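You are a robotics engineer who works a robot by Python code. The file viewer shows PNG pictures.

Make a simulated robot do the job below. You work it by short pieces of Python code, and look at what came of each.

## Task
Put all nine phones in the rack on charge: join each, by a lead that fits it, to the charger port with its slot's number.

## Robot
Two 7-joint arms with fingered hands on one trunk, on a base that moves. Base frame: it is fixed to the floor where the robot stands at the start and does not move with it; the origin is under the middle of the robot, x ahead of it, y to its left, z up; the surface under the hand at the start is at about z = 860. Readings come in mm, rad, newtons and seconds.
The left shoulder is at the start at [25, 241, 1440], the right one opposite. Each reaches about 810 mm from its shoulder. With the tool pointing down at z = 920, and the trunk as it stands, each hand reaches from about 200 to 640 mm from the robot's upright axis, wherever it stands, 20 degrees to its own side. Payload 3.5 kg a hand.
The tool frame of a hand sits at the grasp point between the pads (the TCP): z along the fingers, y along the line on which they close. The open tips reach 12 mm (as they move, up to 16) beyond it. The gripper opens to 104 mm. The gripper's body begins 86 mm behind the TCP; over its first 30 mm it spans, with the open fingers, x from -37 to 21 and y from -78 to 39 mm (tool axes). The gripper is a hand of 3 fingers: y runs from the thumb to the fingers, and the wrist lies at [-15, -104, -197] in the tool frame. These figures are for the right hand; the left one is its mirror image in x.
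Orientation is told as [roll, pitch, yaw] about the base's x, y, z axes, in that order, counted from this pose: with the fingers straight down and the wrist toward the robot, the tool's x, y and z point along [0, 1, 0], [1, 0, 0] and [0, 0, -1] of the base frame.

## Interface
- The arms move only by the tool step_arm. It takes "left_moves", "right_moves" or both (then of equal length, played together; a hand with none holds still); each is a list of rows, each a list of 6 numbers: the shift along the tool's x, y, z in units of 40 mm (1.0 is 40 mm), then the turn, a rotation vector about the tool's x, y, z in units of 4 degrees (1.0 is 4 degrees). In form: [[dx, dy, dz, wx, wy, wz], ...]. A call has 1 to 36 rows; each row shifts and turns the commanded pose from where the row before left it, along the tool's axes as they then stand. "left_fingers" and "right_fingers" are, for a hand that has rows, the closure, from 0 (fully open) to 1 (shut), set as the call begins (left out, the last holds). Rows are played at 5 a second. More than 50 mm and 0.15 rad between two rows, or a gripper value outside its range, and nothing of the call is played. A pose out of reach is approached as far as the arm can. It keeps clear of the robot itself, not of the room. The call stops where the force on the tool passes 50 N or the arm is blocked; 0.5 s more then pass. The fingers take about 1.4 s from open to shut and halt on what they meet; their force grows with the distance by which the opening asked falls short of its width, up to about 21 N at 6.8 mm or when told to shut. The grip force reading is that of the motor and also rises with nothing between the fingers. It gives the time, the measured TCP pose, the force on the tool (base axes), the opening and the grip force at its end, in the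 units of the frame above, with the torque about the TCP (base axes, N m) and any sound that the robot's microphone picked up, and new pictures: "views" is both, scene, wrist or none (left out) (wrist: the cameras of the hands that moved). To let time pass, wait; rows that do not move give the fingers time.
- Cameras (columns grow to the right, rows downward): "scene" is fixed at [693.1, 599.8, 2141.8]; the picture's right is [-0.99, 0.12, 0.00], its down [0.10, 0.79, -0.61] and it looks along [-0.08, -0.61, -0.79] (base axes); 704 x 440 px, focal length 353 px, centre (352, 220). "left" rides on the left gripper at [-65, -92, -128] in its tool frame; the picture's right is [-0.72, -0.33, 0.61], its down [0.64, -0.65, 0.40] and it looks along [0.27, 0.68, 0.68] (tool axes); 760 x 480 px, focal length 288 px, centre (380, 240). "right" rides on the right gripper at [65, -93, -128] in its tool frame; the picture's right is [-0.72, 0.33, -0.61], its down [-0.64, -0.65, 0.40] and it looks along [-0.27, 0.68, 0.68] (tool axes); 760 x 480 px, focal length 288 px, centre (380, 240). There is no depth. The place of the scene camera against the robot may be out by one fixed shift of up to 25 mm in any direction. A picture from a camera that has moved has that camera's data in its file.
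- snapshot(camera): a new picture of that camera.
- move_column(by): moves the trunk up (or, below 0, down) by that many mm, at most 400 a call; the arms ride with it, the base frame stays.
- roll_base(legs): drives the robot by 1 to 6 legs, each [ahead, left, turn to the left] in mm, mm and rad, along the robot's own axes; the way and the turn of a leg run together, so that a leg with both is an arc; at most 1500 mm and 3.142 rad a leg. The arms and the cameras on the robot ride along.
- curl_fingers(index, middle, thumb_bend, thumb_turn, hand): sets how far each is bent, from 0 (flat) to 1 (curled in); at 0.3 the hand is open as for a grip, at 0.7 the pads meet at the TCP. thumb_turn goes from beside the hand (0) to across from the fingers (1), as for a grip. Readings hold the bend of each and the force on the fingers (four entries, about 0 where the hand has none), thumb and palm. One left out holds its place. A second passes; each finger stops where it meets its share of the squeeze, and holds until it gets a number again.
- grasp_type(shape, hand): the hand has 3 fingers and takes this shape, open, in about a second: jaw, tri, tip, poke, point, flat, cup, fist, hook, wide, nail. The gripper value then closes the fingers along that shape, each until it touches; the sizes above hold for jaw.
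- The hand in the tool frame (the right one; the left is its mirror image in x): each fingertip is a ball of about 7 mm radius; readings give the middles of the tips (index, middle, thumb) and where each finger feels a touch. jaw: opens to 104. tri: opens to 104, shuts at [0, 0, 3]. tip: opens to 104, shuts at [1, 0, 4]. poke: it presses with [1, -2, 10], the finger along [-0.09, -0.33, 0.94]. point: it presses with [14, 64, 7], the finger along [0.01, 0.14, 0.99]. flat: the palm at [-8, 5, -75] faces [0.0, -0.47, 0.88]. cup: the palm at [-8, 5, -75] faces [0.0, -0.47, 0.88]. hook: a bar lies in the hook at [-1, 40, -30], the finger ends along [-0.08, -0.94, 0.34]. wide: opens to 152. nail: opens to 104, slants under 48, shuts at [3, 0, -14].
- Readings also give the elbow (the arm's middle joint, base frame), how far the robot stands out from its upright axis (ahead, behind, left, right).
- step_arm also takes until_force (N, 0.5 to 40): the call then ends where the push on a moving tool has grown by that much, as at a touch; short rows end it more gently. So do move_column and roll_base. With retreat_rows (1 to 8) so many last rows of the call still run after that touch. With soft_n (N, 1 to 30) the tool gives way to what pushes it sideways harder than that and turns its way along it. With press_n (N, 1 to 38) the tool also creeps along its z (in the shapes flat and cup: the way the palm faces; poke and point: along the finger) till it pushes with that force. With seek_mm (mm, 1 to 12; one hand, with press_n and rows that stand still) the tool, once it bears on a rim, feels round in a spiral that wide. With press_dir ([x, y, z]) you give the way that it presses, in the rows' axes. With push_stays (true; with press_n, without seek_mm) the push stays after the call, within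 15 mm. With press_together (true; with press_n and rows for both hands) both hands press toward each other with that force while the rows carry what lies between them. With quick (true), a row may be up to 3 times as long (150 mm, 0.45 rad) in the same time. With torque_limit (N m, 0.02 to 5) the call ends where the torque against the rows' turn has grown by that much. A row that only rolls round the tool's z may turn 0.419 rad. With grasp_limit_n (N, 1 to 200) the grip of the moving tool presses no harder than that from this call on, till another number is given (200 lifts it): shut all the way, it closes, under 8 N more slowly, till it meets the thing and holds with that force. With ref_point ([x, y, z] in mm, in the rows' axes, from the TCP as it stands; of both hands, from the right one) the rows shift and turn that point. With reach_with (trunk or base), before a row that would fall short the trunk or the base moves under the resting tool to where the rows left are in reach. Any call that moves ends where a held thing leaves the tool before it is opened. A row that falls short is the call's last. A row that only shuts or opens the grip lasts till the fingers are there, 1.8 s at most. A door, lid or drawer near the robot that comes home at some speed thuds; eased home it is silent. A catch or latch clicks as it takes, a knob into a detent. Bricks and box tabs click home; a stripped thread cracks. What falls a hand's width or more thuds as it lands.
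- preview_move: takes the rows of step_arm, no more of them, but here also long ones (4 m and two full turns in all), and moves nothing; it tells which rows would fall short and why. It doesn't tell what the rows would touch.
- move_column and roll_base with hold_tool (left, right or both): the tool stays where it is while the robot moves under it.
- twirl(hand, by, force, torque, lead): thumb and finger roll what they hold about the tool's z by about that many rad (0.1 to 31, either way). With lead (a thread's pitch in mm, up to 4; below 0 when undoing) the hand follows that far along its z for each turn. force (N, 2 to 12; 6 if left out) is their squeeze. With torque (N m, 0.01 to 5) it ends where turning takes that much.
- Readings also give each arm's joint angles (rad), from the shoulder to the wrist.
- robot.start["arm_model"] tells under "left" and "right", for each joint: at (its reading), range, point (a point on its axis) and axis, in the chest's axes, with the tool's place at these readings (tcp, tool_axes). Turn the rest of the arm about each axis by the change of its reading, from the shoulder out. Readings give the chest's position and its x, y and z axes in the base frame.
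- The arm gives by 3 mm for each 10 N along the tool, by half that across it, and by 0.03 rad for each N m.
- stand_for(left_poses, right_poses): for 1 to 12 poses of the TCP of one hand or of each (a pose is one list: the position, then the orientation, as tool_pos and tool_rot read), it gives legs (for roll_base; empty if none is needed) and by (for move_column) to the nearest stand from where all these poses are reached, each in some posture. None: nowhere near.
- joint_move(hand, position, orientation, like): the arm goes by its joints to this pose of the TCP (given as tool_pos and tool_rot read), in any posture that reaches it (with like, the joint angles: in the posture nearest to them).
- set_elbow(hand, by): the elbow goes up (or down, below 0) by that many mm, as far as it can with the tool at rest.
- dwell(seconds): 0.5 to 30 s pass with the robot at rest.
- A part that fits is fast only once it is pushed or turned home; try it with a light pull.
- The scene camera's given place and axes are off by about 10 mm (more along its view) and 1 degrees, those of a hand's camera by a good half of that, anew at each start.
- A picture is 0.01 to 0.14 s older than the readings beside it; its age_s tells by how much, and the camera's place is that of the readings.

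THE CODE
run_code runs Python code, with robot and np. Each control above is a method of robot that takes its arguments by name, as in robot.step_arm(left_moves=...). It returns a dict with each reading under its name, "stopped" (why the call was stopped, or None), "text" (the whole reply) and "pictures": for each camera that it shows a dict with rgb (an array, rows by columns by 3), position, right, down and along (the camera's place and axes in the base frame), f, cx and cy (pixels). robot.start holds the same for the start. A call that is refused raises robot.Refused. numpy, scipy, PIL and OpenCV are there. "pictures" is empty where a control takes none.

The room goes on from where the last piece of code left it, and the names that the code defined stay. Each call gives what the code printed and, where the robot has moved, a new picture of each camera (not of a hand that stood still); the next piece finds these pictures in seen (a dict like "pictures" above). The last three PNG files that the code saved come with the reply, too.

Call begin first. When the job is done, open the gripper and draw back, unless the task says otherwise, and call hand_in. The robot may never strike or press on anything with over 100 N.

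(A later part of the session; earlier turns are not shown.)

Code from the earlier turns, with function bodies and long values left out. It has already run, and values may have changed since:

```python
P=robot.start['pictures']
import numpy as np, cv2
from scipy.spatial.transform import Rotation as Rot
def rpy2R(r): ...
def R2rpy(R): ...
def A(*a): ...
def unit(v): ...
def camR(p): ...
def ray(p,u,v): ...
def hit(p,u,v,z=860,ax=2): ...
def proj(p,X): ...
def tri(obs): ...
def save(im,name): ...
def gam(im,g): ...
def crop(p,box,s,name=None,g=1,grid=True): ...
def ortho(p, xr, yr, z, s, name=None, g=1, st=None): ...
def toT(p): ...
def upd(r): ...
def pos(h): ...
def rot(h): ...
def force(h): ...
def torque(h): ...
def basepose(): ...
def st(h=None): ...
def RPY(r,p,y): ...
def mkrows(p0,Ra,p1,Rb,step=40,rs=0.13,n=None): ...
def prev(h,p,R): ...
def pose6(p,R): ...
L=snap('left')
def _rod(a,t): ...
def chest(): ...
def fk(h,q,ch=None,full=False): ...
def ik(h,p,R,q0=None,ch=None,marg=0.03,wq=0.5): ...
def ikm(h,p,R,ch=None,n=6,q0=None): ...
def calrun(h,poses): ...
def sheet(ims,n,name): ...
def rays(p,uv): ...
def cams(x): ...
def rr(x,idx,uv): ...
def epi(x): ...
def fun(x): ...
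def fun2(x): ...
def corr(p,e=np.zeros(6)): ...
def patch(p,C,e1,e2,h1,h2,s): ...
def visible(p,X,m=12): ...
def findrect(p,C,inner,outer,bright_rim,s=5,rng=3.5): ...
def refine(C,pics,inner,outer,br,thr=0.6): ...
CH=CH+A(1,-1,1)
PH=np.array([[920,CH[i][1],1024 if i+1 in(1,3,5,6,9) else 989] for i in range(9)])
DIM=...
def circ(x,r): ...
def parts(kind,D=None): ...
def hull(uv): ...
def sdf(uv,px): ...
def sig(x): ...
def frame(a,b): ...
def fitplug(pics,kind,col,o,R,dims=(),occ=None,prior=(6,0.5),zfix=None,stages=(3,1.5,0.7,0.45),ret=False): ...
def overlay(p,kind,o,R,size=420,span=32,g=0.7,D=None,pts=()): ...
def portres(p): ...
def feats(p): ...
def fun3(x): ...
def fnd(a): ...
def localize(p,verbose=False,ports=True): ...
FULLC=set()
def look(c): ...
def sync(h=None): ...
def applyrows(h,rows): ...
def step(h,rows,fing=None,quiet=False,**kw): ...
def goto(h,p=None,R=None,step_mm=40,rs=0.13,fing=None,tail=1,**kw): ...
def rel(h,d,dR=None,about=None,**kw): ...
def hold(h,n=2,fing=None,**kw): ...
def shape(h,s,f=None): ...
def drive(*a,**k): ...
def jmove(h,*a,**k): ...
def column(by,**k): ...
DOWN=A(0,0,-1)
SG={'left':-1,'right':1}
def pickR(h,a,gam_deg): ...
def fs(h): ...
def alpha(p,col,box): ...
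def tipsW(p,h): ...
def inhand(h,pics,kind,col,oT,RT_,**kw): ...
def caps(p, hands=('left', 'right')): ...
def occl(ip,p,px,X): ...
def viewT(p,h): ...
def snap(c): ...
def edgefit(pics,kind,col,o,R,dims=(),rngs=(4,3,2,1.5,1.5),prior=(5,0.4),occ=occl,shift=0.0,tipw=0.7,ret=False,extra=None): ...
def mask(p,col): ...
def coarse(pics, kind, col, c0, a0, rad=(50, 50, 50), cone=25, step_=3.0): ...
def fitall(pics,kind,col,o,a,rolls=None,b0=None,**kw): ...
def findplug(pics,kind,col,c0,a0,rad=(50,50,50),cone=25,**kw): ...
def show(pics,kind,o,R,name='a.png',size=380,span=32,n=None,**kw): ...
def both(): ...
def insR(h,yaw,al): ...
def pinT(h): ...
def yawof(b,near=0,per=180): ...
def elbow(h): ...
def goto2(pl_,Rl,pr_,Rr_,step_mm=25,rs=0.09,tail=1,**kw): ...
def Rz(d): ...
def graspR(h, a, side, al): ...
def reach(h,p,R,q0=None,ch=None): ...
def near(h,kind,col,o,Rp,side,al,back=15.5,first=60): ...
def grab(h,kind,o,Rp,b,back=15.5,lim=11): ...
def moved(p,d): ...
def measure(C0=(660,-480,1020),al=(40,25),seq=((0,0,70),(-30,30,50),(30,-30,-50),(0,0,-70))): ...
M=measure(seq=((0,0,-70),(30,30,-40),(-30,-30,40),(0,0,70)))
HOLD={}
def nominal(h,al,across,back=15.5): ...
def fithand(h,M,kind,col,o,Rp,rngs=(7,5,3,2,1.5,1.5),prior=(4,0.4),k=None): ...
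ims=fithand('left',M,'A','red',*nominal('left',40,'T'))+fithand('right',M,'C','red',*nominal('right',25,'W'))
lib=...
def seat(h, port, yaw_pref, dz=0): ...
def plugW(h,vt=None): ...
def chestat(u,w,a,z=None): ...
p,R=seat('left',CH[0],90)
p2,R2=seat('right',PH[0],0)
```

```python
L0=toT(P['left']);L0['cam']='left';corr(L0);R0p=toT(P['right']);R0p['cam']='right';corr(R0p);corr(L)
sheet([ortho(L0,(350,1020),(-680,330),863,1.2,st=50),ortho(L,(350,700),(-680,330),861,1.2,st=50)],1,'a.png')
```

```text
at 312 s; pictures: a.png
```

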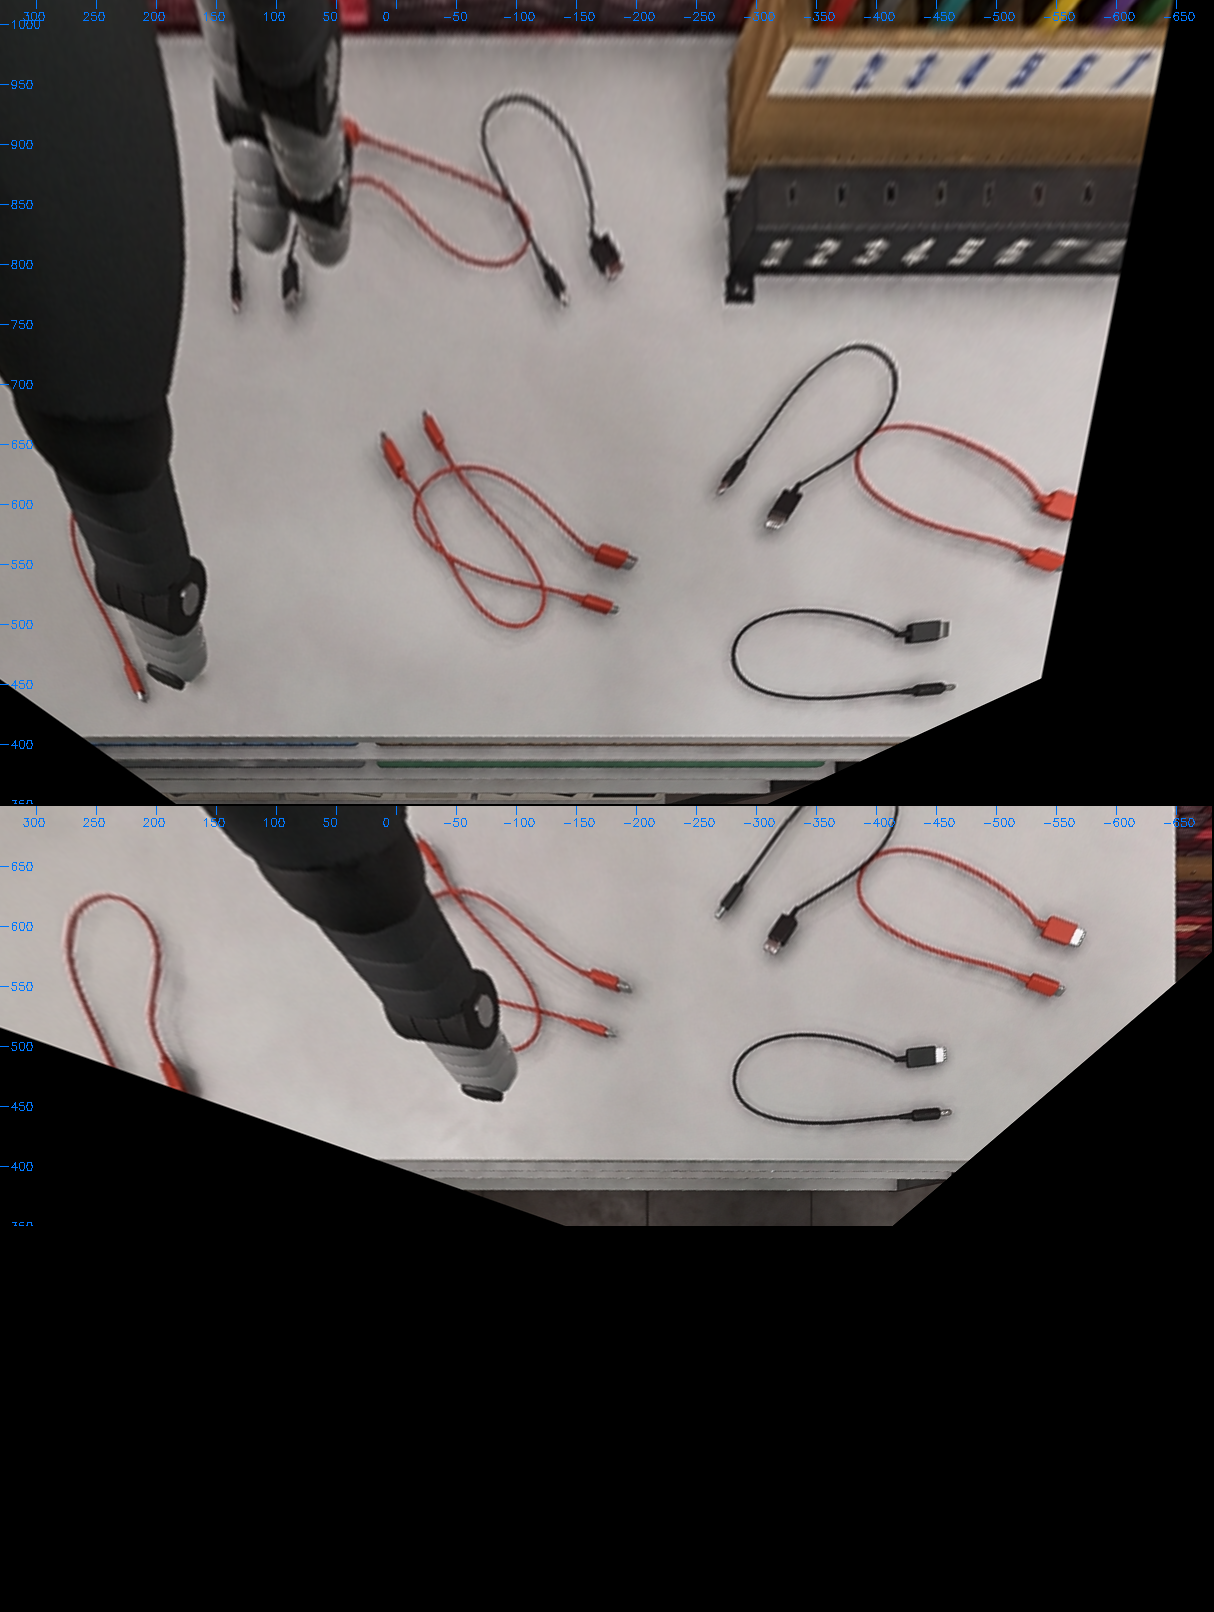

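```python
column(-55,hold_tool='both')
drive(143,-470,-0.15,hold_tool='both');st()
p,R=seat('left',CH[0],90,45);print(reach('left',p,R))
Ro=RPY(15,-30,10);po=A(720,-570,970);print(reach('right',po,Ro))
goto2((720,-350,1020),insR('left',30,38),(680,-570,1000),RPY(20,-15,5))
goto2(p+A(-20,0,20),R,po,Ro);goto('left',p,R,tail=3);fs('left');fs('right');st()
a,b=both();print(a['nloc'],b['nloc']);o,Rp=plugW('left',a['vt']);print(o-CH[0],Rp.T)
show([a,b],'A',o,Rp,size=500,span=60,pts=[CH[0]])
```

```text
left p [ 661.44 -409.85 1055.4 ] rpy [-40.    0.1  -0.1] F [ 0.7 -0.8  0.4] w 1.2 gf 10.6 q [ 1.01  0.67 -0.36  2.26  0.99 -1.61  1.34]
right p [ 661.62 -551.04  984.5 ] rpy [25.   0.2 -0.2] F [-0.3  0.4  0.1] w 9.3 gf 11.1 q [ 1.43  0.5  -1.1   1.96  0.93 -1.36  1.32]
base [ 143.51 -472.58   -0.15] chest [ 209.33 -481.62 1137.1 ] t 316.7 stopped None
{'e': 0.0, 'mg': 0.03, 'j': 5, 'q': array([ 1.79,  0.41, -1.69,  1.4 ,  0.87, -1.98,  2.91]), 'el': array([ 562., -195., 1138.]), 'wr': array([ 707., -433., 1110.])}
{'e': 0.0, 'mg': 0.53, 'j': 3, 'q': array([ 1.28,  0.59, -1.19,  1.99,  0.37, -0.95,  1.17]), 'el': array([ 410., -902., 1021.]), 'wr': array([ 550., -667., 1079.])}
left w 1.0 gf 10.8 ff [11.4, 0.0, 0.0, 0.1, 11.6, 0.1] tips [[-2.1, 6.3, 4.6], [8.7, -1.9, -58.5], [-1.2, -11.0, 2.2]] touch ['left_touch: [[-2.2, 2.2, 4.3], -, [-1.3, -5.2, 2.6]]'] F [ 0.8 -0.1  0.1]
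right w 9.3 gf 11.3 ff [10.2, 0.0, 0.1, 0.0, 10.3, 0.0] tips [[1.5, 9.2, 2.7], [-9.1, -2.3, -57.6], [0.1, -10.1, 2.2]] touch ['right_touch: [[0.6, 4.5, 3.1], -, [0.4, -6.4, 3.0]]'] F [ 0.6  1.  -0.2]
left p [ 814.06 -303.8   961.5 ] rpy [-35.   -2.6  97.6] F [ 0.8 -0.1  0.1] w 1.0 gf 10.8 q [ 1.83  0.41 -1.76  1.41  0.92 -1.94  2.94]
right p [ 719.11 -568.57  968.5 ] rpy [ 15.1 -30.    9.8] F [ 0.6  1.  -0.2] w 9.3 gf 11.3 q [ 1.26  0.58 -1.17  1.98  0.36 -0.95  1.16]
base [ 143.51 -472.58   -0.15] chest [ 208.68 -482.05 1139.  ] t 323.0 stopped None
114 667
[-1.43 -0.01 44.43] [[ 0. -0. -1.]
 [ 1. -0.  0.]
 [-0. -1.  0.]]
at 323 s; pictures: scene, right, left, a.png
```

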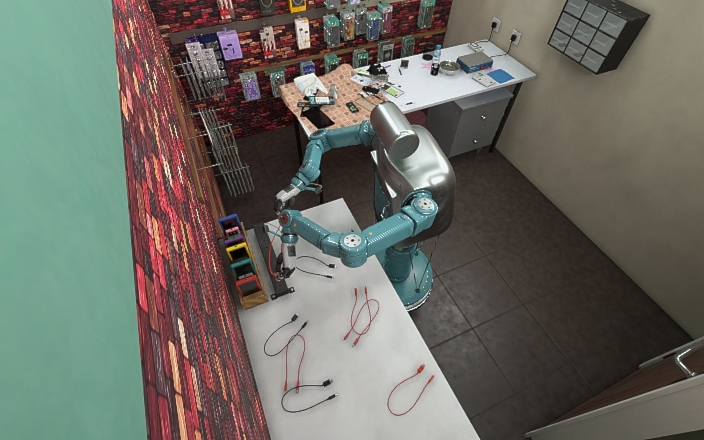

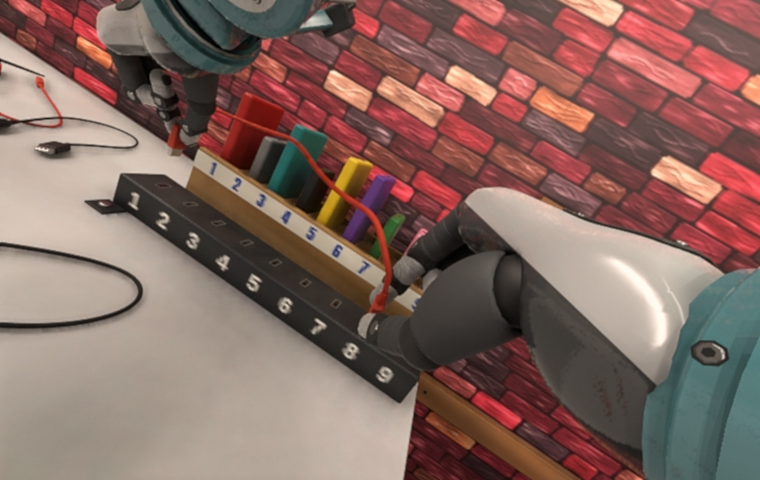

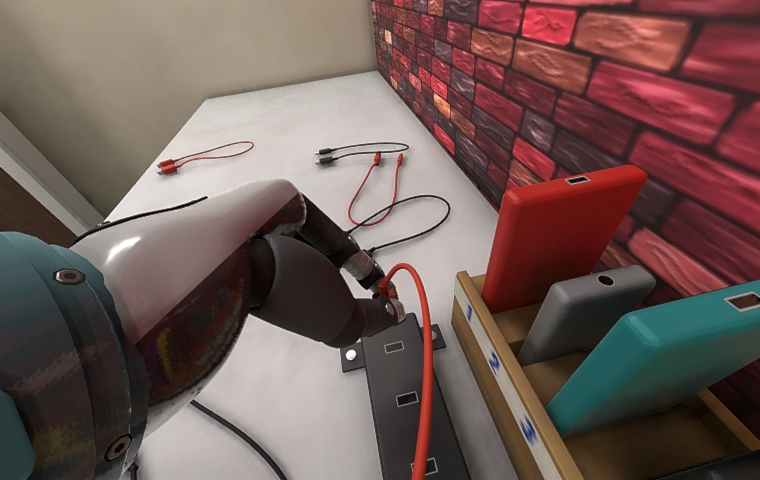

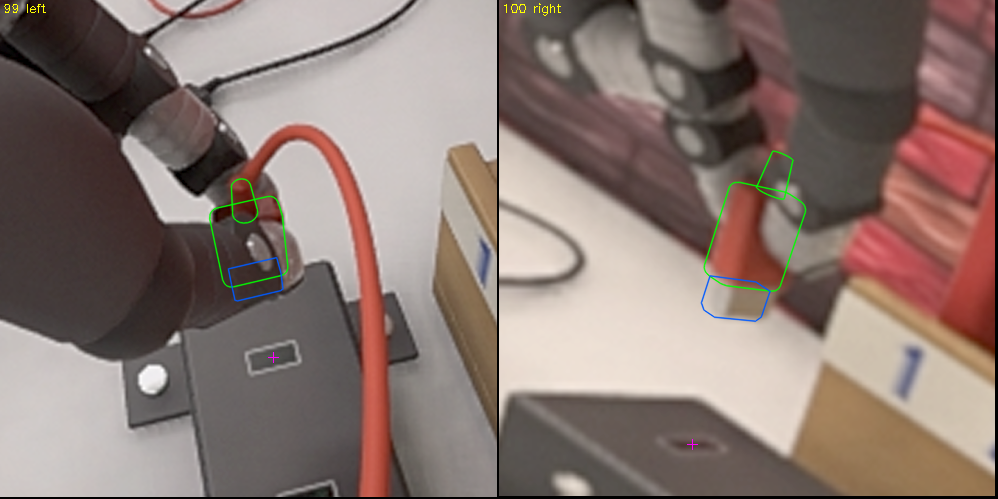

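```python
lib=r'''
def plugnow(h,refit=True):
    a,b=both();me,ob=(a,b) if h=='left' else (b,a);H=HOLD[h]
    o,Rp=plugW(h,me['vt']);o0,Rp0=o,Rp;info={}
    if refit:
        try:o,Rp,info=edgefit([ob],H['kind'],H['col'],o,Rp,prior=(0.25,0.02),rngs=(2.5,1.5,1.2))
        except Exception as e:print('refit failed',e)
    info['d']=(o-o0).round(2).tolist();info['da']=np.degrees(Rot.from_matrix(Rp@Rp0.T).as_rotvec()).round(1).tolist();info['nloc']=(me['nloc'],ob['nloc'])
    return o,Rp,[me,ob],info
def align(h,port,gap=2.0,tol=0.3,n=4,refit=True):
    H=HOLD[h];l=DIM[H['kind']]['l']
    for i in range(n):
        o,Rp,ps,info=plugnow(h,refit);tip=o+l*Rp[:,0];d=port+A(0,0,gap)-tip
        bt=Rp[:,1] if H['kind']=='B' else A(np.sign(Rp[0,1]),0,0);dR=frame(DOWN,bt)@Rp.T;rv=np.degrees(Rot.from_matrix(dR).as_rotvec())
        print('align',d,rv.round(1),info)
        if np.linalg.norm(d[:2])<tol and abs(d[2])<1.5 and np.linalg.norm(rv)<1.5 or i==n-1:break
        rel(h,d,dR if np.linalg.norm(rv)>0.8 else None,about=tip,step_mm=8,rs=0.05,tail=3)
    return o,Rp,ps
'''
open('lib14.py','w').write(lib); exec(lib)
rel('left',(1,0,-25),step_mm=8,tail=3)
o,Rp,ps=align('left',CH[0])
show(ps,'A',o,Rp,size=500,span=35,pts=[CH[0]])
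```

```text
align [-1.23  0.13 -8.72] [-0.8 -1.1 -0.7] {'n': 40, 'med': 0.23, 'good': 29, 'd': [0.77, -0.53, 0.39], 'da': [0.9, 1.1, 0.9], 'nloc': (62, 618)}
align [-0.01 -0.26 -0.45] [-0.6 -0.6 -0.1] {'n': 28, 'med': 0.24, 'good': 21, 'd': [0.78, -0.54, 0.35], 'da': [1.1, 1.6, 0.8], 'nloc': (57, 641)}
at 326 s; pictures: scene, left, a.png
```

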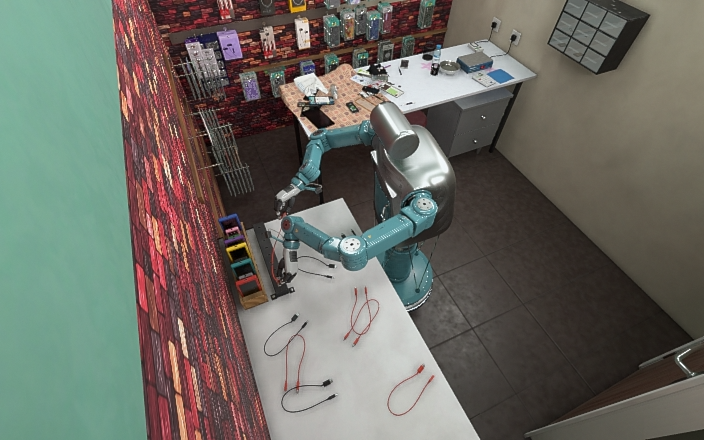

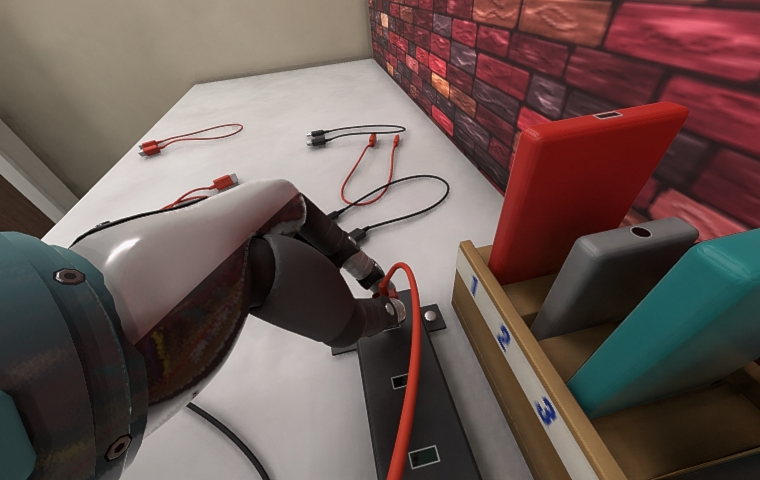

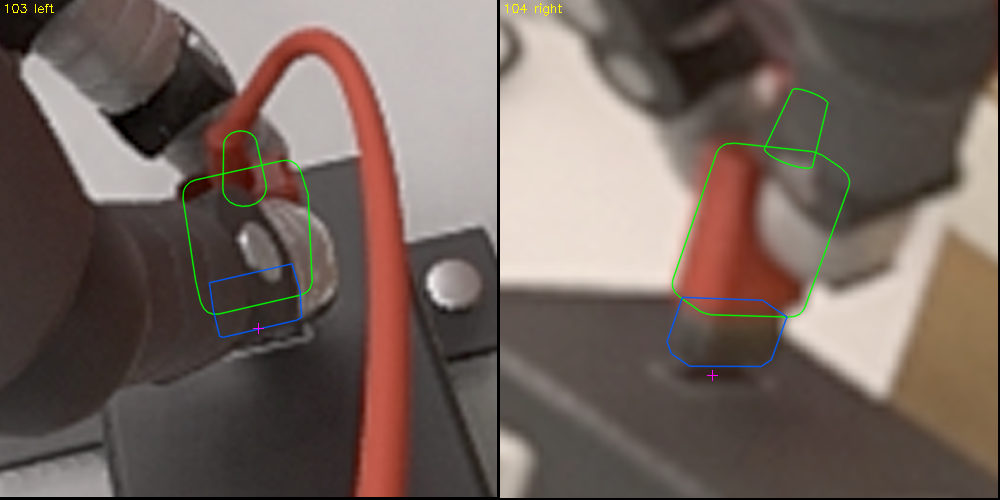

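```python
src=open('lib6.py').read()
src=src.replace("if occ is not None:ok&=~occ(ip,p,px-sh[ip],o-R[:,0]*D['L']/2)","if occ is not None:ok&=~occ(ip,p,px-sh[ip],o+(PT[k][hi[j]]*(1-t[:,None])+PT[k][hi2[j]]*t[:,None])@R.T)")
src=src.replace("dist=np.linalg.norm(X-o)","dist=np.linalg.norm(X-o,axis=-1)").replace("m|=((c@c-s*s)<r*r)&(s>0)&(s<dist+14)","k=r*r-(c@c-s*s);m|=(k>0)&(s>0)&(s-np.sqrt(np.maximum(k,0))<dist+1.0)")
open('lib6.py','w').write(src);exec(src)
lib=r'''
def plugnow(h,refit=True,rngs=(3,2,1.5,1.2),keep=True):
    a,b=both();me,ob=(a,b) if h=='left' else (b,a);H=HOLD[h];info={}
    if refit:
        o0,Ra=H['o'],H['R'];pp=Ra.T@(pinT(h)-o0)
        def extra(o2,R2):
            rv=Rot.from_matrix(R2@Ra.T).as_rotvec();return np.r_[(o2+R2@pp-pinT(h))/0.25,rv/A(0.02,0.15,0.02)]
        try:
            o,Rp,info=edgefit([viewT(me,h),viewT(ob,h)],H['kind'],H['col'],o0,Ra,prior=(9,1),rngs=rngs,extra=extra)
            info['dpin']=(o+Rp@pp-pinT(h)).round(1).tolist();info['da']=np.degrees(Rot.from_matrix(Rp@Ra.T).as_rotvec()).round(1).tolist()
            if keep:H['o'],H['R']=o,Rp
        except Exception as e:print('refit failed',e)
    info['nloc']=(me['nloc'],ob['nloc'])
    return (*plugW(h,me['vt']),[me,ob],info)
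'''
open('lib15.py','w').write(lib); exec(lib)
rel('left',(0,0,6),tail=2)
o,Rp,ps,info=plugnow('left',rngs=(5,3,2,1.5,1.2));print(info)
o,Rp,ps=align('left',CH[0],gap=2.5)
show(ps,'A',o,Rp,size=500,span=35,pts=[CH[0]])
```

```text
{'n': 59, 'med': 0.24, 'good': 48, 'dpin': [-1.0, -0.4, -0.1], 'da': [-1.1, -4.5, -0.8], 'nloc': (71, 645)}
align [-1.61 -0.8  -5.67] [-0.4  5.4 -1.1] {'n': 64, 'med': 0.18, 'good': 54, 'dpin': [-0.2, 0.1, -0.2], 'da': [-0.3, 0.2, -0.6], 'nloc': (70, 651)}
align [-0.8   0.56 -0.63] [ 0.8  0.  -0.4] {'n': 69, 'med': 0.17, 'good': 56, 'dpin': [0.0, 0.1, 0.2], 'da': [0.2, 0.2, -0.5], 'nloc': (39, 625)}
align [ 0.19 -0.55  1.07] [0.2 0.  0.2] {'n': 64, 'med': 0.16, 'good': 55, 'dpin': [0.0, 0.1, 0.1], 'da': [0.1, -0.3, 0.0], 'nloc': (39, 618)}
align [ 0.07 -0.62 -0.03] [0.4 0.  0.1] {'n': 66, 'med': 0.13, 'good': 57, 'dpin': [0.0, 0.1, 0.0], 'da': [0.1, 0.0, -0.1], 'nloc': (41, 612)}
at 330 s; pictures: scene, left, a.png
```

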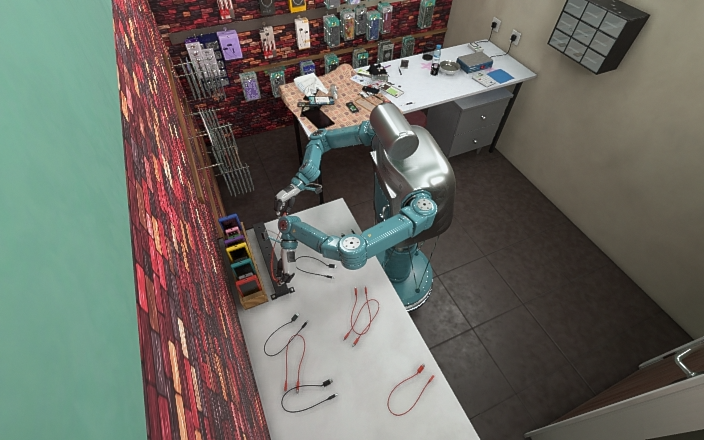

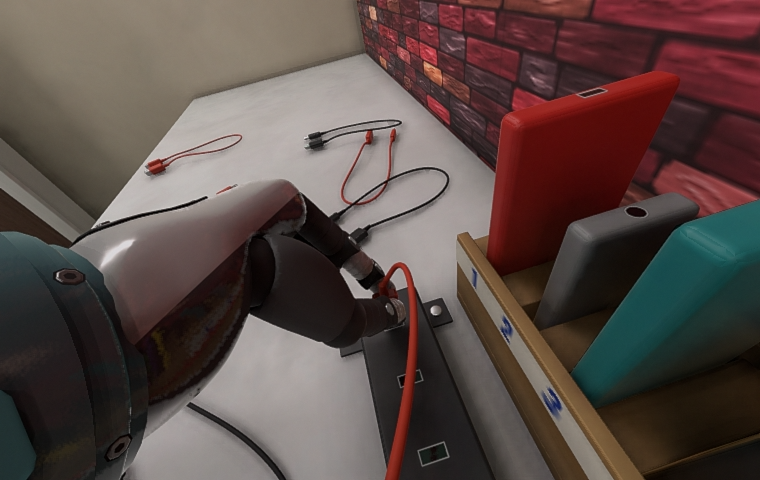

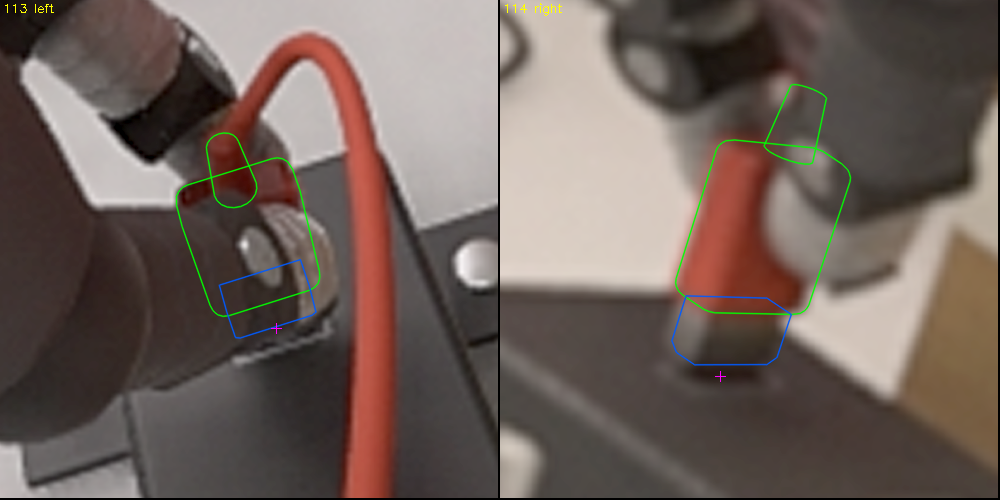

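```python
hold('left',2,1.0,grasp_limit_n=15)
rel('left',(0,-0.6,0),tail=1)
for i in range(9):
    r=rel('left',(0,0,-1.5),step_mm=1.5,tail=2,until_force=5)
    o,Rp=plugW('left');print(i,(o-CH[0]).round(1),force('left').round(1),r['stopped'] is not None)
    if r['stopped'] or force('left')[2]>5:break
print(r['text'][-600:])
o,Rp,ps,info=plugnow('left',keep=False);print(o-CH[0],info)
show(ps,'A',o,Rp,size=500,span=35,pts=[CH[0]])
```

```text
0 [-1.5  0.6 10.4] [0.  0.4 0.4] False
1 [-1.1  0.7  9.2] [ 0.8 -0.6  1.7] False
2 [-1.2  0.9  9. ] [0.  0.7 2.6] False
3 [0.1 0.4 6.5] [1.2 0.9 5.8] False
es: [10.1, 0.0, 0.1, 0.0, 10.2, 0.0]
right_fingertips: [[1.5, 9.2, 2.7], [-9.1, -2.3, -57.6], [0.1, -10.1, 2.2]]
right_touch: [[0.8, 5.0, 3.4], -, [-0.5, -6.6, 2.9]]
right_joint angles: [1.269, 0.585, -1.171, 1.99, 0.365, -0.958, 1.161]
right_elbow: [646.4, -748.1, 1016.2]
left joints allow a turn about the tool's z of: [2.618, -0.349]
trunk travel left (down, up): [-231.0, 523.0]
robot x, y, heading: [271.0, -412.9, 0.139]
stands out: [668.0, 240.0, 405.0, 454.0]
chest position: [337.4, -402.4, 1136.6]
chest axes: [[0.9724, 0.136, -0.1895], [-0.1385, 0.9904, 0.0001], [0.1877, 0.0261, 0.9819]]
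[ 0.09 -0.26  7.86] {'n': 64, 'med': 0.12, 'good': 58, 'dpin': [0.3, 0.5, -0.4], 'da': [-0.1, 2.3, 0.9], 'nloc': (39, 637)}
at 334 s; pictures: scene, left, a.png
```

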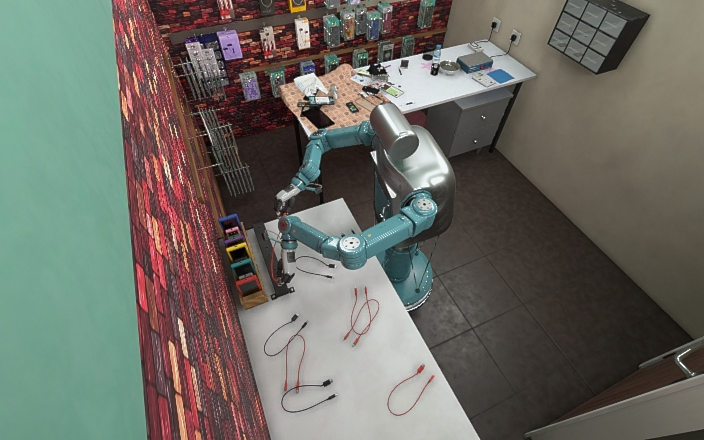

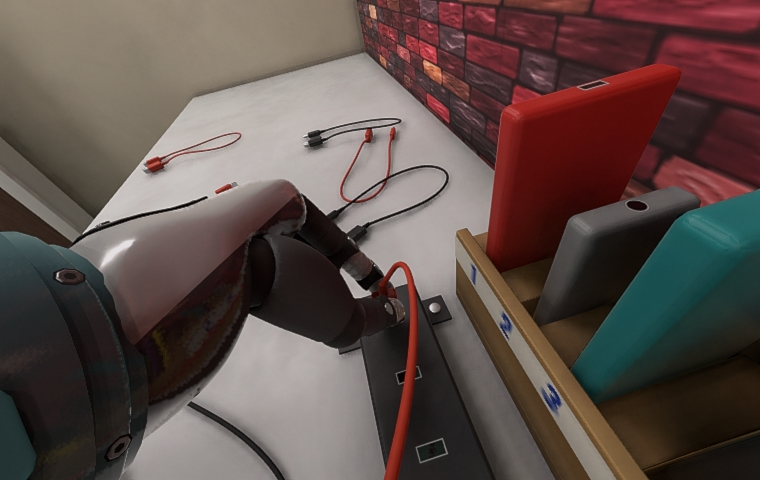

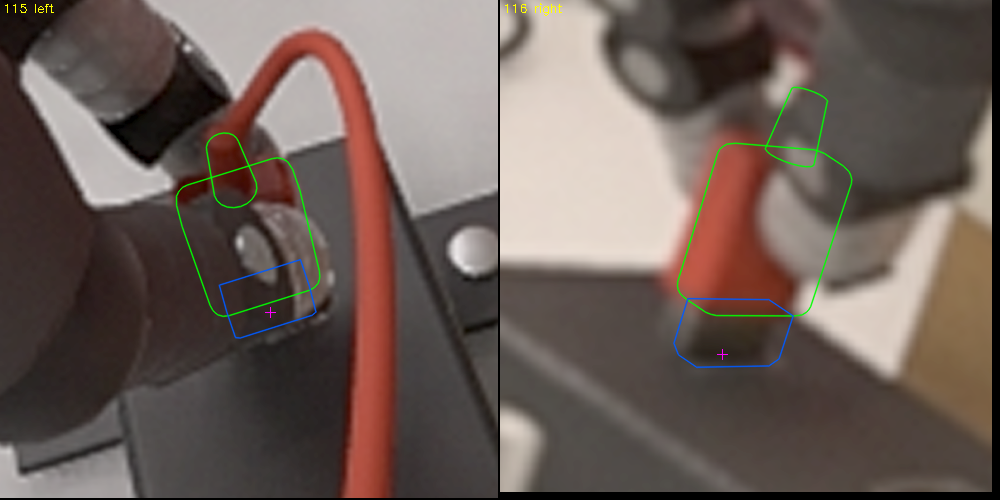

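```python
def pdir(h): return [float(x) for x in rot(h).T@DOWN]
for F in (6,8,10):
    r=hold('left',6,press_n=F,press_dir=pdir('left'))
    o,Rp=plugW('left');print(F,(o-CH[0]).round(1),force('left').round(1),r['stopped'],[k for k in r if 'sound' in k or 'hear' in k]);fs('left')
    if (o-CH[0])[2]<4:break
o,Rp,ps,info=plugnow('left',keep=False);print(o-CH[0],info)
show(ps,'A',o,Rp,size=500,span=35,pts=[CH[0]])
```

```text
6 [0.  0.3 6.5] [1.  0.  5.4] None []
left w 0.9 gf 14.6 ff [16.4, 0.0, 0.1, 0.1, 16.2, 0.0] tips [[-1.9, 6.0, 4.7], [8.7, -1.9, -58.5], [-0.9, -10.6, 2.1]] touch ['left_touch: [[-0.7, 2.1, 3.6], -, [-0.9, -5.9, 1.9]]'] F [1.  0.  5.4]
8 [0.5 0.3 6. ] [ 1.8 -0.1  7.6] None []
left w 0.9 gf 15.1 ff [16.7, 0.1, 0.0, 0.0, 16.6, 0.0] tips [[-1.9, 6.0, 4.7], [8.7, -1.9, -58.5], [-0.9, -10.6, 2.1]] touch ['left_touch: [[-1.6, 2.0, 3.7], -, [-1.1, -6.5, 3.7]]'] F [ 1.8 -0.1  7.6]
10 [0.6 1.2 7.9] [2.9 1.3 9.8] None []
left w 1.2 gf 15.1 ff [17.6, 0.0, 0.0, 0.0, 17.0, 0.0] tips [[-1.3, 6.1, 3.8], [8.7, -1.9, -58.5], [-1.1, -10.2, 2.1]] touch ['left_touch: [[-1.8, 2.9, 4.1], -, [-1.0, -6.2, 3.4]]'] F [2.9 1.3 9.8]
[ 0.47 -0.41  7.5 ] {'n': 61, 'med': 0.15, 'good': 56, 'dpin': [-0.0, 0.3, -0.6], 'da': [-1.1, 4.0, 0.8], 'nloc': (35, 624)}
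at 338 s; pictures: scene, a.png
```

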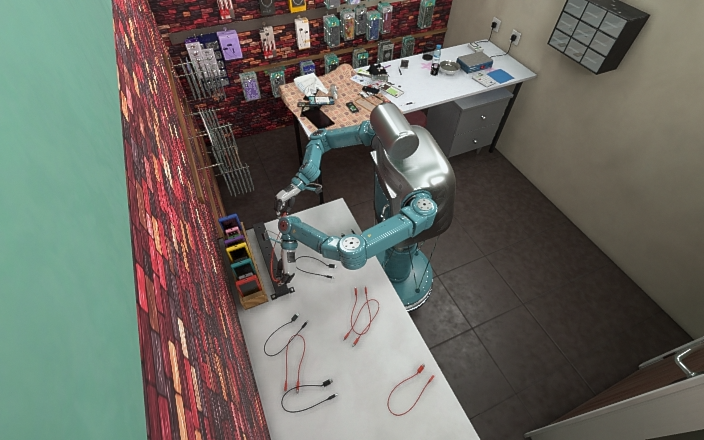

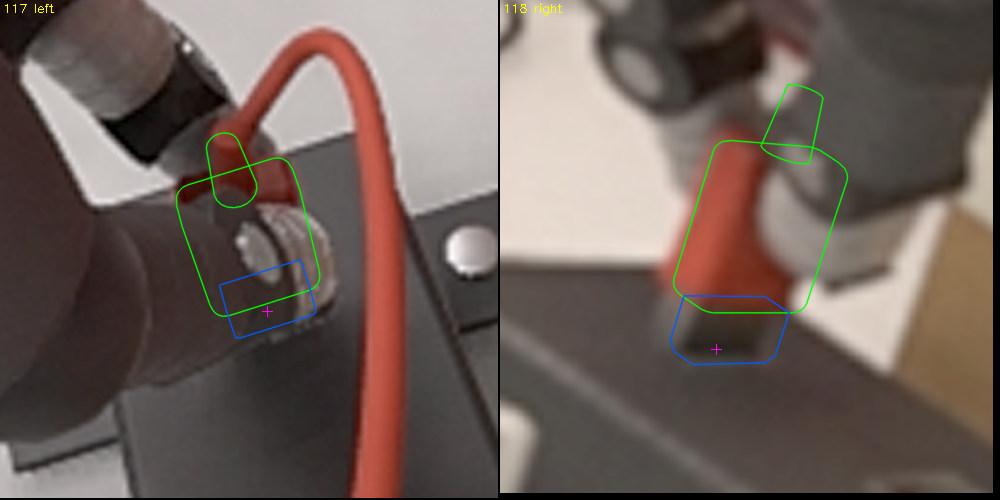

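```python
rel('left',(0,0,7),step_mm=3,tail=3)
o,Rp,ps=align('left',CH[0],gap=2.0,tol=0.35)
ims=[overlay(p,'A',o,Rp,size=450,span=30,pts=[CH[0]]) for p in ps]
r=rel('left',(0,0,-4),step_mm=1,tail=0,until_force=2);print((plugW('left')[0]-CH[0]).round(1),force('left'))
r=hold('left',10,press_n=10,press_dir=pdir('left'),seek_mm=3)
print(r['text'][-420:]);print((plugW('left')[0]-CH[0]).round(1),force('left'));fs('left')
o,Rp,ps,info=plugnow('left',keep=False);print(o-CH[0],info)
ims+=[overlay(p,'A',o,Rp,size=450,span=30,pts=[CH[0]]) for p in ps];sheet(ims,2,'a.png')
```

```text
align [1.05 0.6  2.03] [-0.6 -0.8  0.2] {'n': 63, 'med': 0.18, 'good': 55, 'dpin': [0.6, 0.2, -0.2], 'da': [-0.8, 0.7, 0.7], 'nloc': (33, 640)}
align [-0.24 -0.96 -0.35] [-0.5  0.4  0.2] {'n': 56, 'med': 0.15, 'good': 48, 'dpin': [0.2, -0.0, -0.2], 'da': [-0.4, -0.2, 0.1], 'nloc': (36, 659)}
align [ 0.33 -0.14 -0.36] [-0.6 -0.1  0. ] {'n': 61, 'med': 0.13, 'good': 52, 'dpin': [0.2, -0.0, 0.1], 'da': [-0.2, 0.4, -0.1], 'nloc': (37, 644)}
align [0.44 0.04 0.79] [-0.3 -0.  -0. ] {'n': 62, 'med': 0.15, 'good': 47, 'dpin': [0.0, 0.0, -0.0], 'da': [0.4, -0.1, -0.2], 'nloc': (34, 611)}
STOP stopped in row 4 (left hand): the force on the tool changed by as much as was asked; the commanded pose now lies on the row's line, as far along as the tool got
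[ 0.1 -0.5  7.6] [0.98 0.13 0.9 ]
ight_elbow: [646.4, -748.1, 1016.2]
left joints allow a turn about the tool's z of: [2.618, -0.349]
the left tool went since the first touch: [2.6, 2.9, -5.0]
trunk travel left (down, up): [-230.0, 524.0]
robot x, y, heading: [271.0, -412.9, 0.139]
stands out: [668.0, 240.0, 409.0, 454.0]
chest position: [336.2, -402.7, 1136.2]
chest axes: [[0.9725, 0.136, -0.1891], [-0.1385, 0.9904, 0.0003], [0.1873, 0.0259, 0.982]]
[3.6 1.  2.6] [-0.71  0.42  9.1 ]
left w 1.0 gf 15.1 ff [15.8, 0.1, 0.1, 0.1, 16.8, 0.0] tips [[-1.2, 5.8, 5.1], [8.7, -1.9, -58.5], [-0.8, -10.0, 2.7]] touch ['left_touch: [[-0.7, 2.5, 3.8], -, [-0.6, -6.1, 2.9]]'] F [-0.7  0.4  9.1]
[3.68 1.61 2.47] {'n': 48, 'med': 0.21, 'good': 36, 'dpin': [-0.7, 0.4, -0.4], 'da': [-0.3, 5.3, 0.4], 'nloc': (36, 647)}
at 362 s; pictures: scene, left, a.png
```

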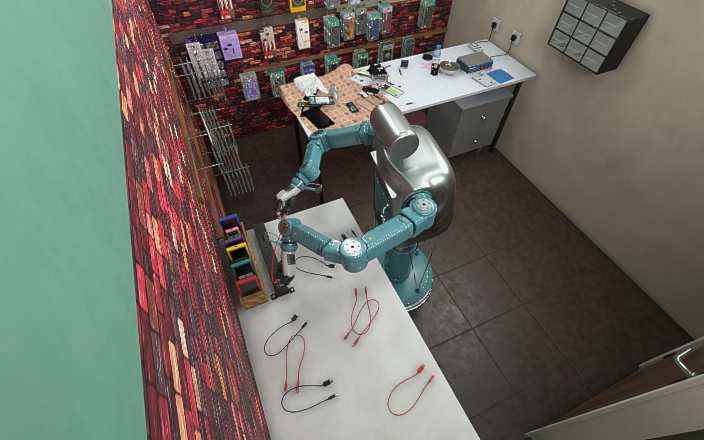

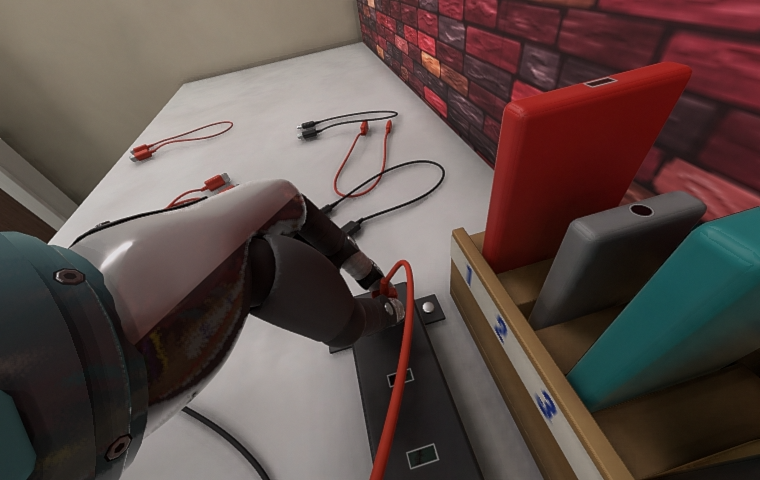

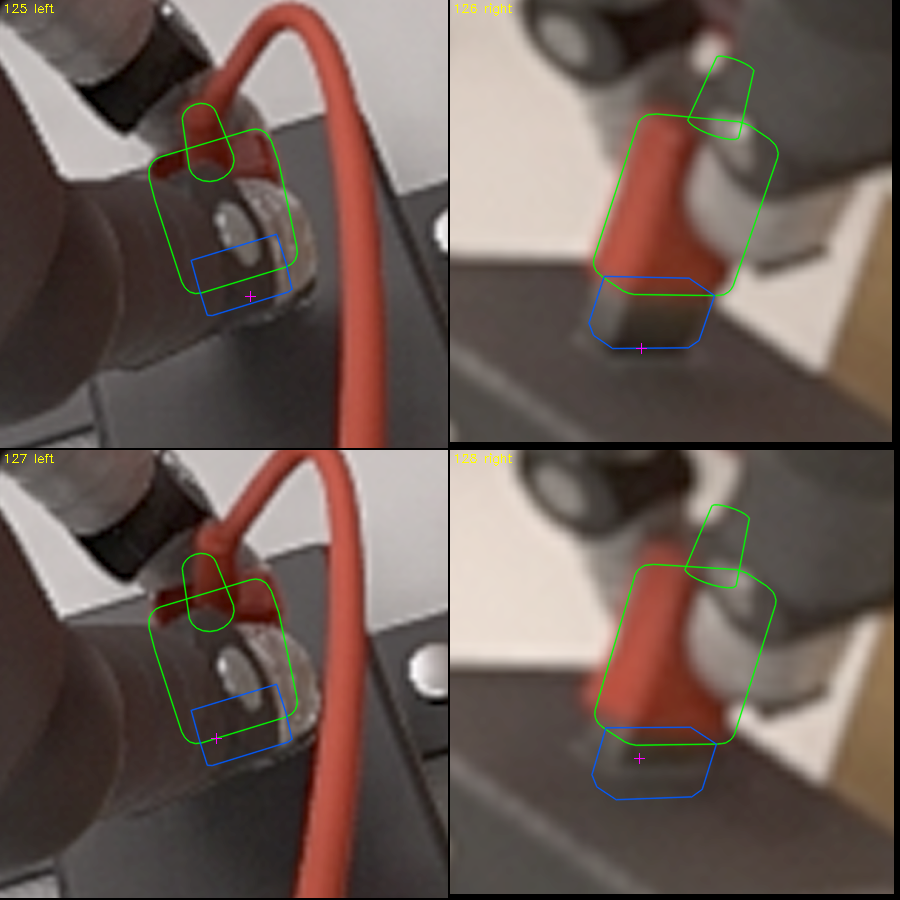

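```python
o1,R1,info=edgefit(ps,'A','red',o+A(-1.5,0,2.5),Rot.from_rotvec([0,0.1,0]).as_matrix()@Rp,prior=(3,0.2),rngs=(4,3,2,1.5,1.2),tipw=0);print(o1-CH[0],R1.T,info)
ims=[overlay(p,'A',o1,R1,size=450,span=26,pts=[CH[0]]) for p in ps]
c=proj(ps[1],o1);ims.append(crop(ps[1],(c[0]-25,c[1]-28,c[0]+25,c[1]+22),9,g=0.6,grid=False))
sheet(ims,3,'a.png');print(torque('left'))
```

```text
[1.65 0.99 4.41] [[-0.13 -0.07 -0.99]
 [ 0.99  0.   -0.13]
 [ 0.01 -1.    0.07]] {'n': 53, 'med': 0.2, 'good': 49}
[ 0.01 -0.04  0.01]
at 362 s; pictures: a.png
```

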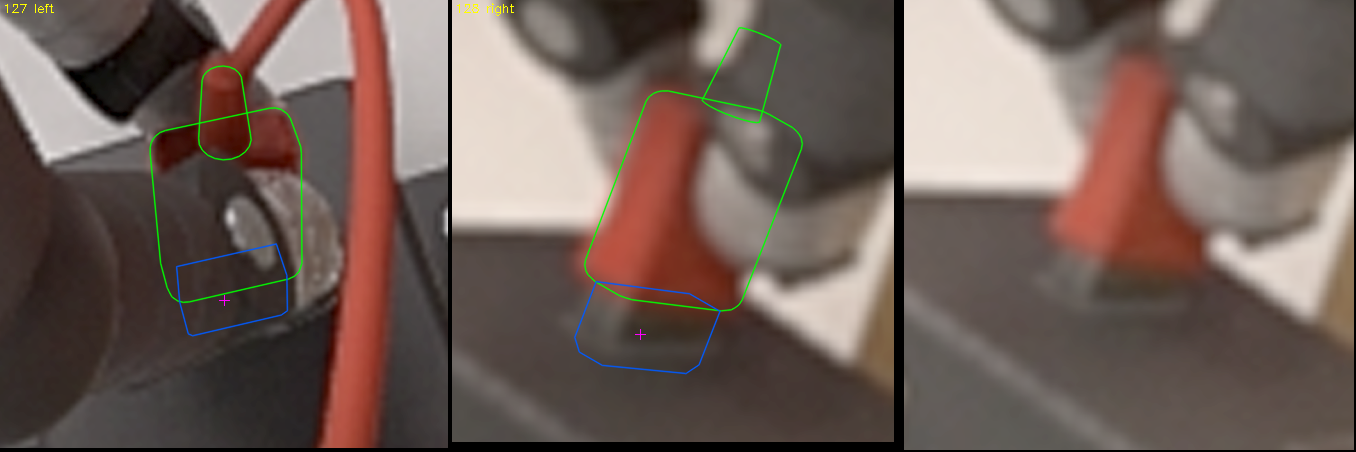

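```python
rel('left',(-3.4,-1.7,0),step_mm=1,tail=2);print((plugW('left')[0]-CH[0]).round(1),force('left'))
for F in (10,13):
    r=hold('left',6,press_n=F,press_dir=pdir('left'))
    print(F,(plugW('left')[0]-CH[0]).round(1),force('left').round(1),r['stopped']);fs('left')
a,b=both();ps=[a,b]
o1,R1,info=edgefit(ps,'A','red',CH[0]+A(0,0,2.0),frame(DOWN,(1,0,0)),prior=(3,0.2),rngs=(5,3,2,1.5,1.2),tipw=0);print(o1-CH[0],R1.T,info)
ims=[overlay(p,'A',o1,R1,size=450,span=26,pts=[CH[0]]) for p in ps]
c=proj(ps[1],o1);ims.append(crop(ps[1],(c[0]-25,c[1]-28,c[0]+25,c[1]+22),9,g=0.6,grid=False))
sheet(ims,3,'a.png');print(r['text'][-500:])
```

```text
[2.2 2.1 2.1] [2.35 0.56 9.6 ]
10 [1.7 2.  2.1] [ 1.9 -0.2  9.3] None
left w 1.0 gf 14.5 ff [16.3, 0.0, 0.0, 0.0, 16.4, 0.1] tips [[-1.2, 5.8, 5.1], [8.7, -1.9, -58.5], [-0.8, -10.0, 2.7]] touch ['left_touch: [[-1.5, 2.6, 3.9], -, [-0.9, -4.7, 3.2]]'] F [ 1.9 -0.2  9.3]
SOUND ['heard: snap']
13 [ 0.8  1.3 -1.4] [ 1.4 -0.8 12.7] None
left w 1.0 gf 15.0 ff [16.3, 0.1, 0.0, 0.0, 16.9, 0.0] tips [[-1.2, 5.8, 5.1], [8.7, -1.9, -58.5], [-0.8, -10.0, 2.7]] touch ['left_touch: [[-1.3, 1.2, 3.5], -, [-0.8, -5.5, 3.6]]'] F [ 1.4 -0.8 12.7]
[ 0.28  0.78 -0.14] [[ 0.   -0.03 -1.  ]
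 [ 1.   -0.01  0.  ]
 [-0.01 -1.    0.03]] {'n': 50, 'med': 0.18, 'good': 48}
3]]
right_touch: [[0.4, 4.5, 2.6], -, [0.0, -7.1, 2.3]]
right_joint angles: [1.269, 0.585, -1.171, 1.99, 0.367, -0.96, 1.159]
right_elbow: [646.4, -748.1, 1016.2]
left joints allow a turn about the tool's z of: [2.618, -0.349]
trunk travel left (down, up): [-230.0, 524.0]
robot x, y, heading: [271.0, -412.9, 0.139]
stands out: [665.0, 240.0, 410.0, 454.0]
chest position: [336.1, -402.8, 1136.3]
chest axes: [[0.9725, 0.136, -0.1888], [-0.1384, 0.9904, 0.0004], [0.1871, 0.0257, 0.982]]
heard: snap
at 366 s; pictures: scene, left, a.png
```

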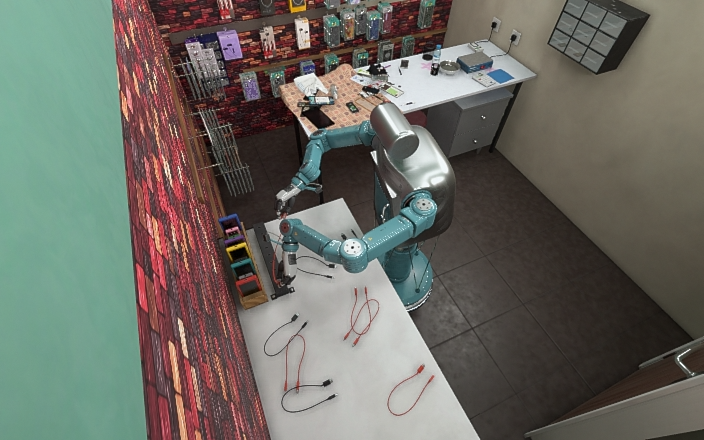

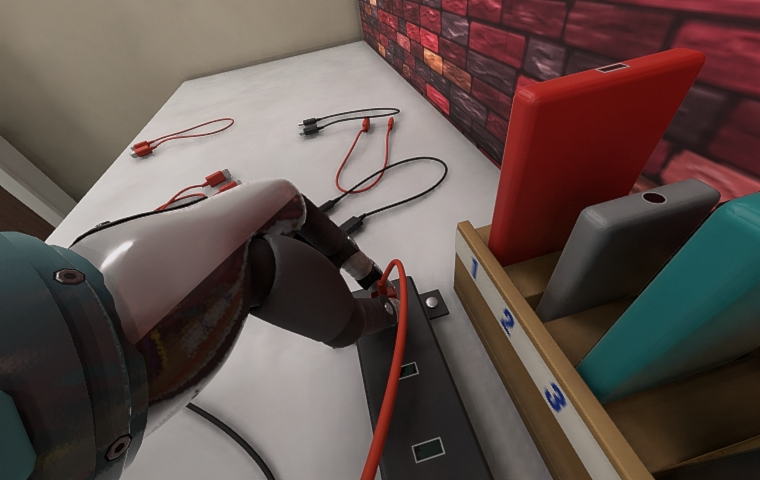

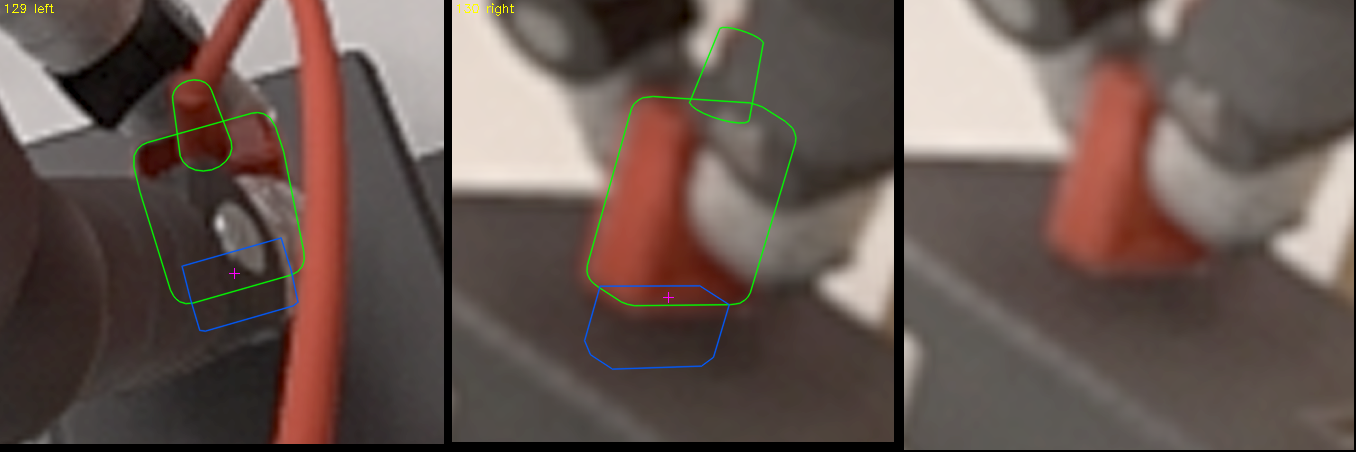

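```python
lib=r'''
def pdir(h): return [float(x) for x in rot(h).T@DOWN]
def pulltest(h,F=2.5):
    log=[]
    for i in range(14):
        f=force(h)[2]
        rel(h,(0,0,1.6 if f>5 else 0.6),tail=2);log.append((round(pos(h)[2],1),round(force(h)[2],1)))
        if force(h)[2]<-F:break
    print('pull',log)
    if force(h)[2]<-1:rel(h,(0,0,-0.7),tail=1)
'''
open('lib16.py','w').write(lib); exec(lib)
pulltest('left')
hold('left',3,0.80);fs('left')
rel('left',(-30,0,22),step_mm=6)
rel('left',(-50,20,30),step_mm=15);FULLC.add(1)
goto('left',(680,-230,1050),RPY(-25,-10,10))
a,b=both()
o1,R1,info=edgefit([a,b],'A','red',CH[0],frame(DOWN,(1,0,0)),prior=(3,0.2),rngs=(4,3,2,1.5,1.2),tipw=0);print(o1-CH[0],R1.T,info)
show([a,b],'A',o1,R1)
```

```text
pull [(np.float64(915.0), np.float64(10.0)), (np.float64(915.2), np.float64(7.9)), (np.float64(915.3), np.float64(5.5)), (np.float64(915.7), np.float64(2.2)), (np.float64(915.7), np.float64(2.6)), (np.float64(915.8), np.float64(1.0)), (np.float64(915.9), np.float64(1.0)), (np.float64(915.9), np.float64(0.4)), (np.float64(916.2), np.float64(-1.8)), (np.float64(916.7), np.float64(-2.3)), (np.float64(916.9), np.float64(-4.9))]
left w 21.3 gf 0.0 ff [0.0, 0.0, 0.1, 0.0, 0.1, 0.1] tips [[-0.6, 18.1, 4.3], [8.5, -3.7, -48.2], [1.0, -18.4, 2.7]] touch [] F [-0.4 -0.1  0.1]
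goto off left [ 30.6  -9.5 -22.4] [-0.    0.01 -0.01]
[-0.48  0.15  0.13] [[-0.02  0.   -1.  ]
 [ 1.    0.02 -0.02]
 [ 0.02 -1.   -0.  ]] {'n': 103, 'med': 0.19, 'good': 93}
at 382 s; pictures: scene, left, a.png
```

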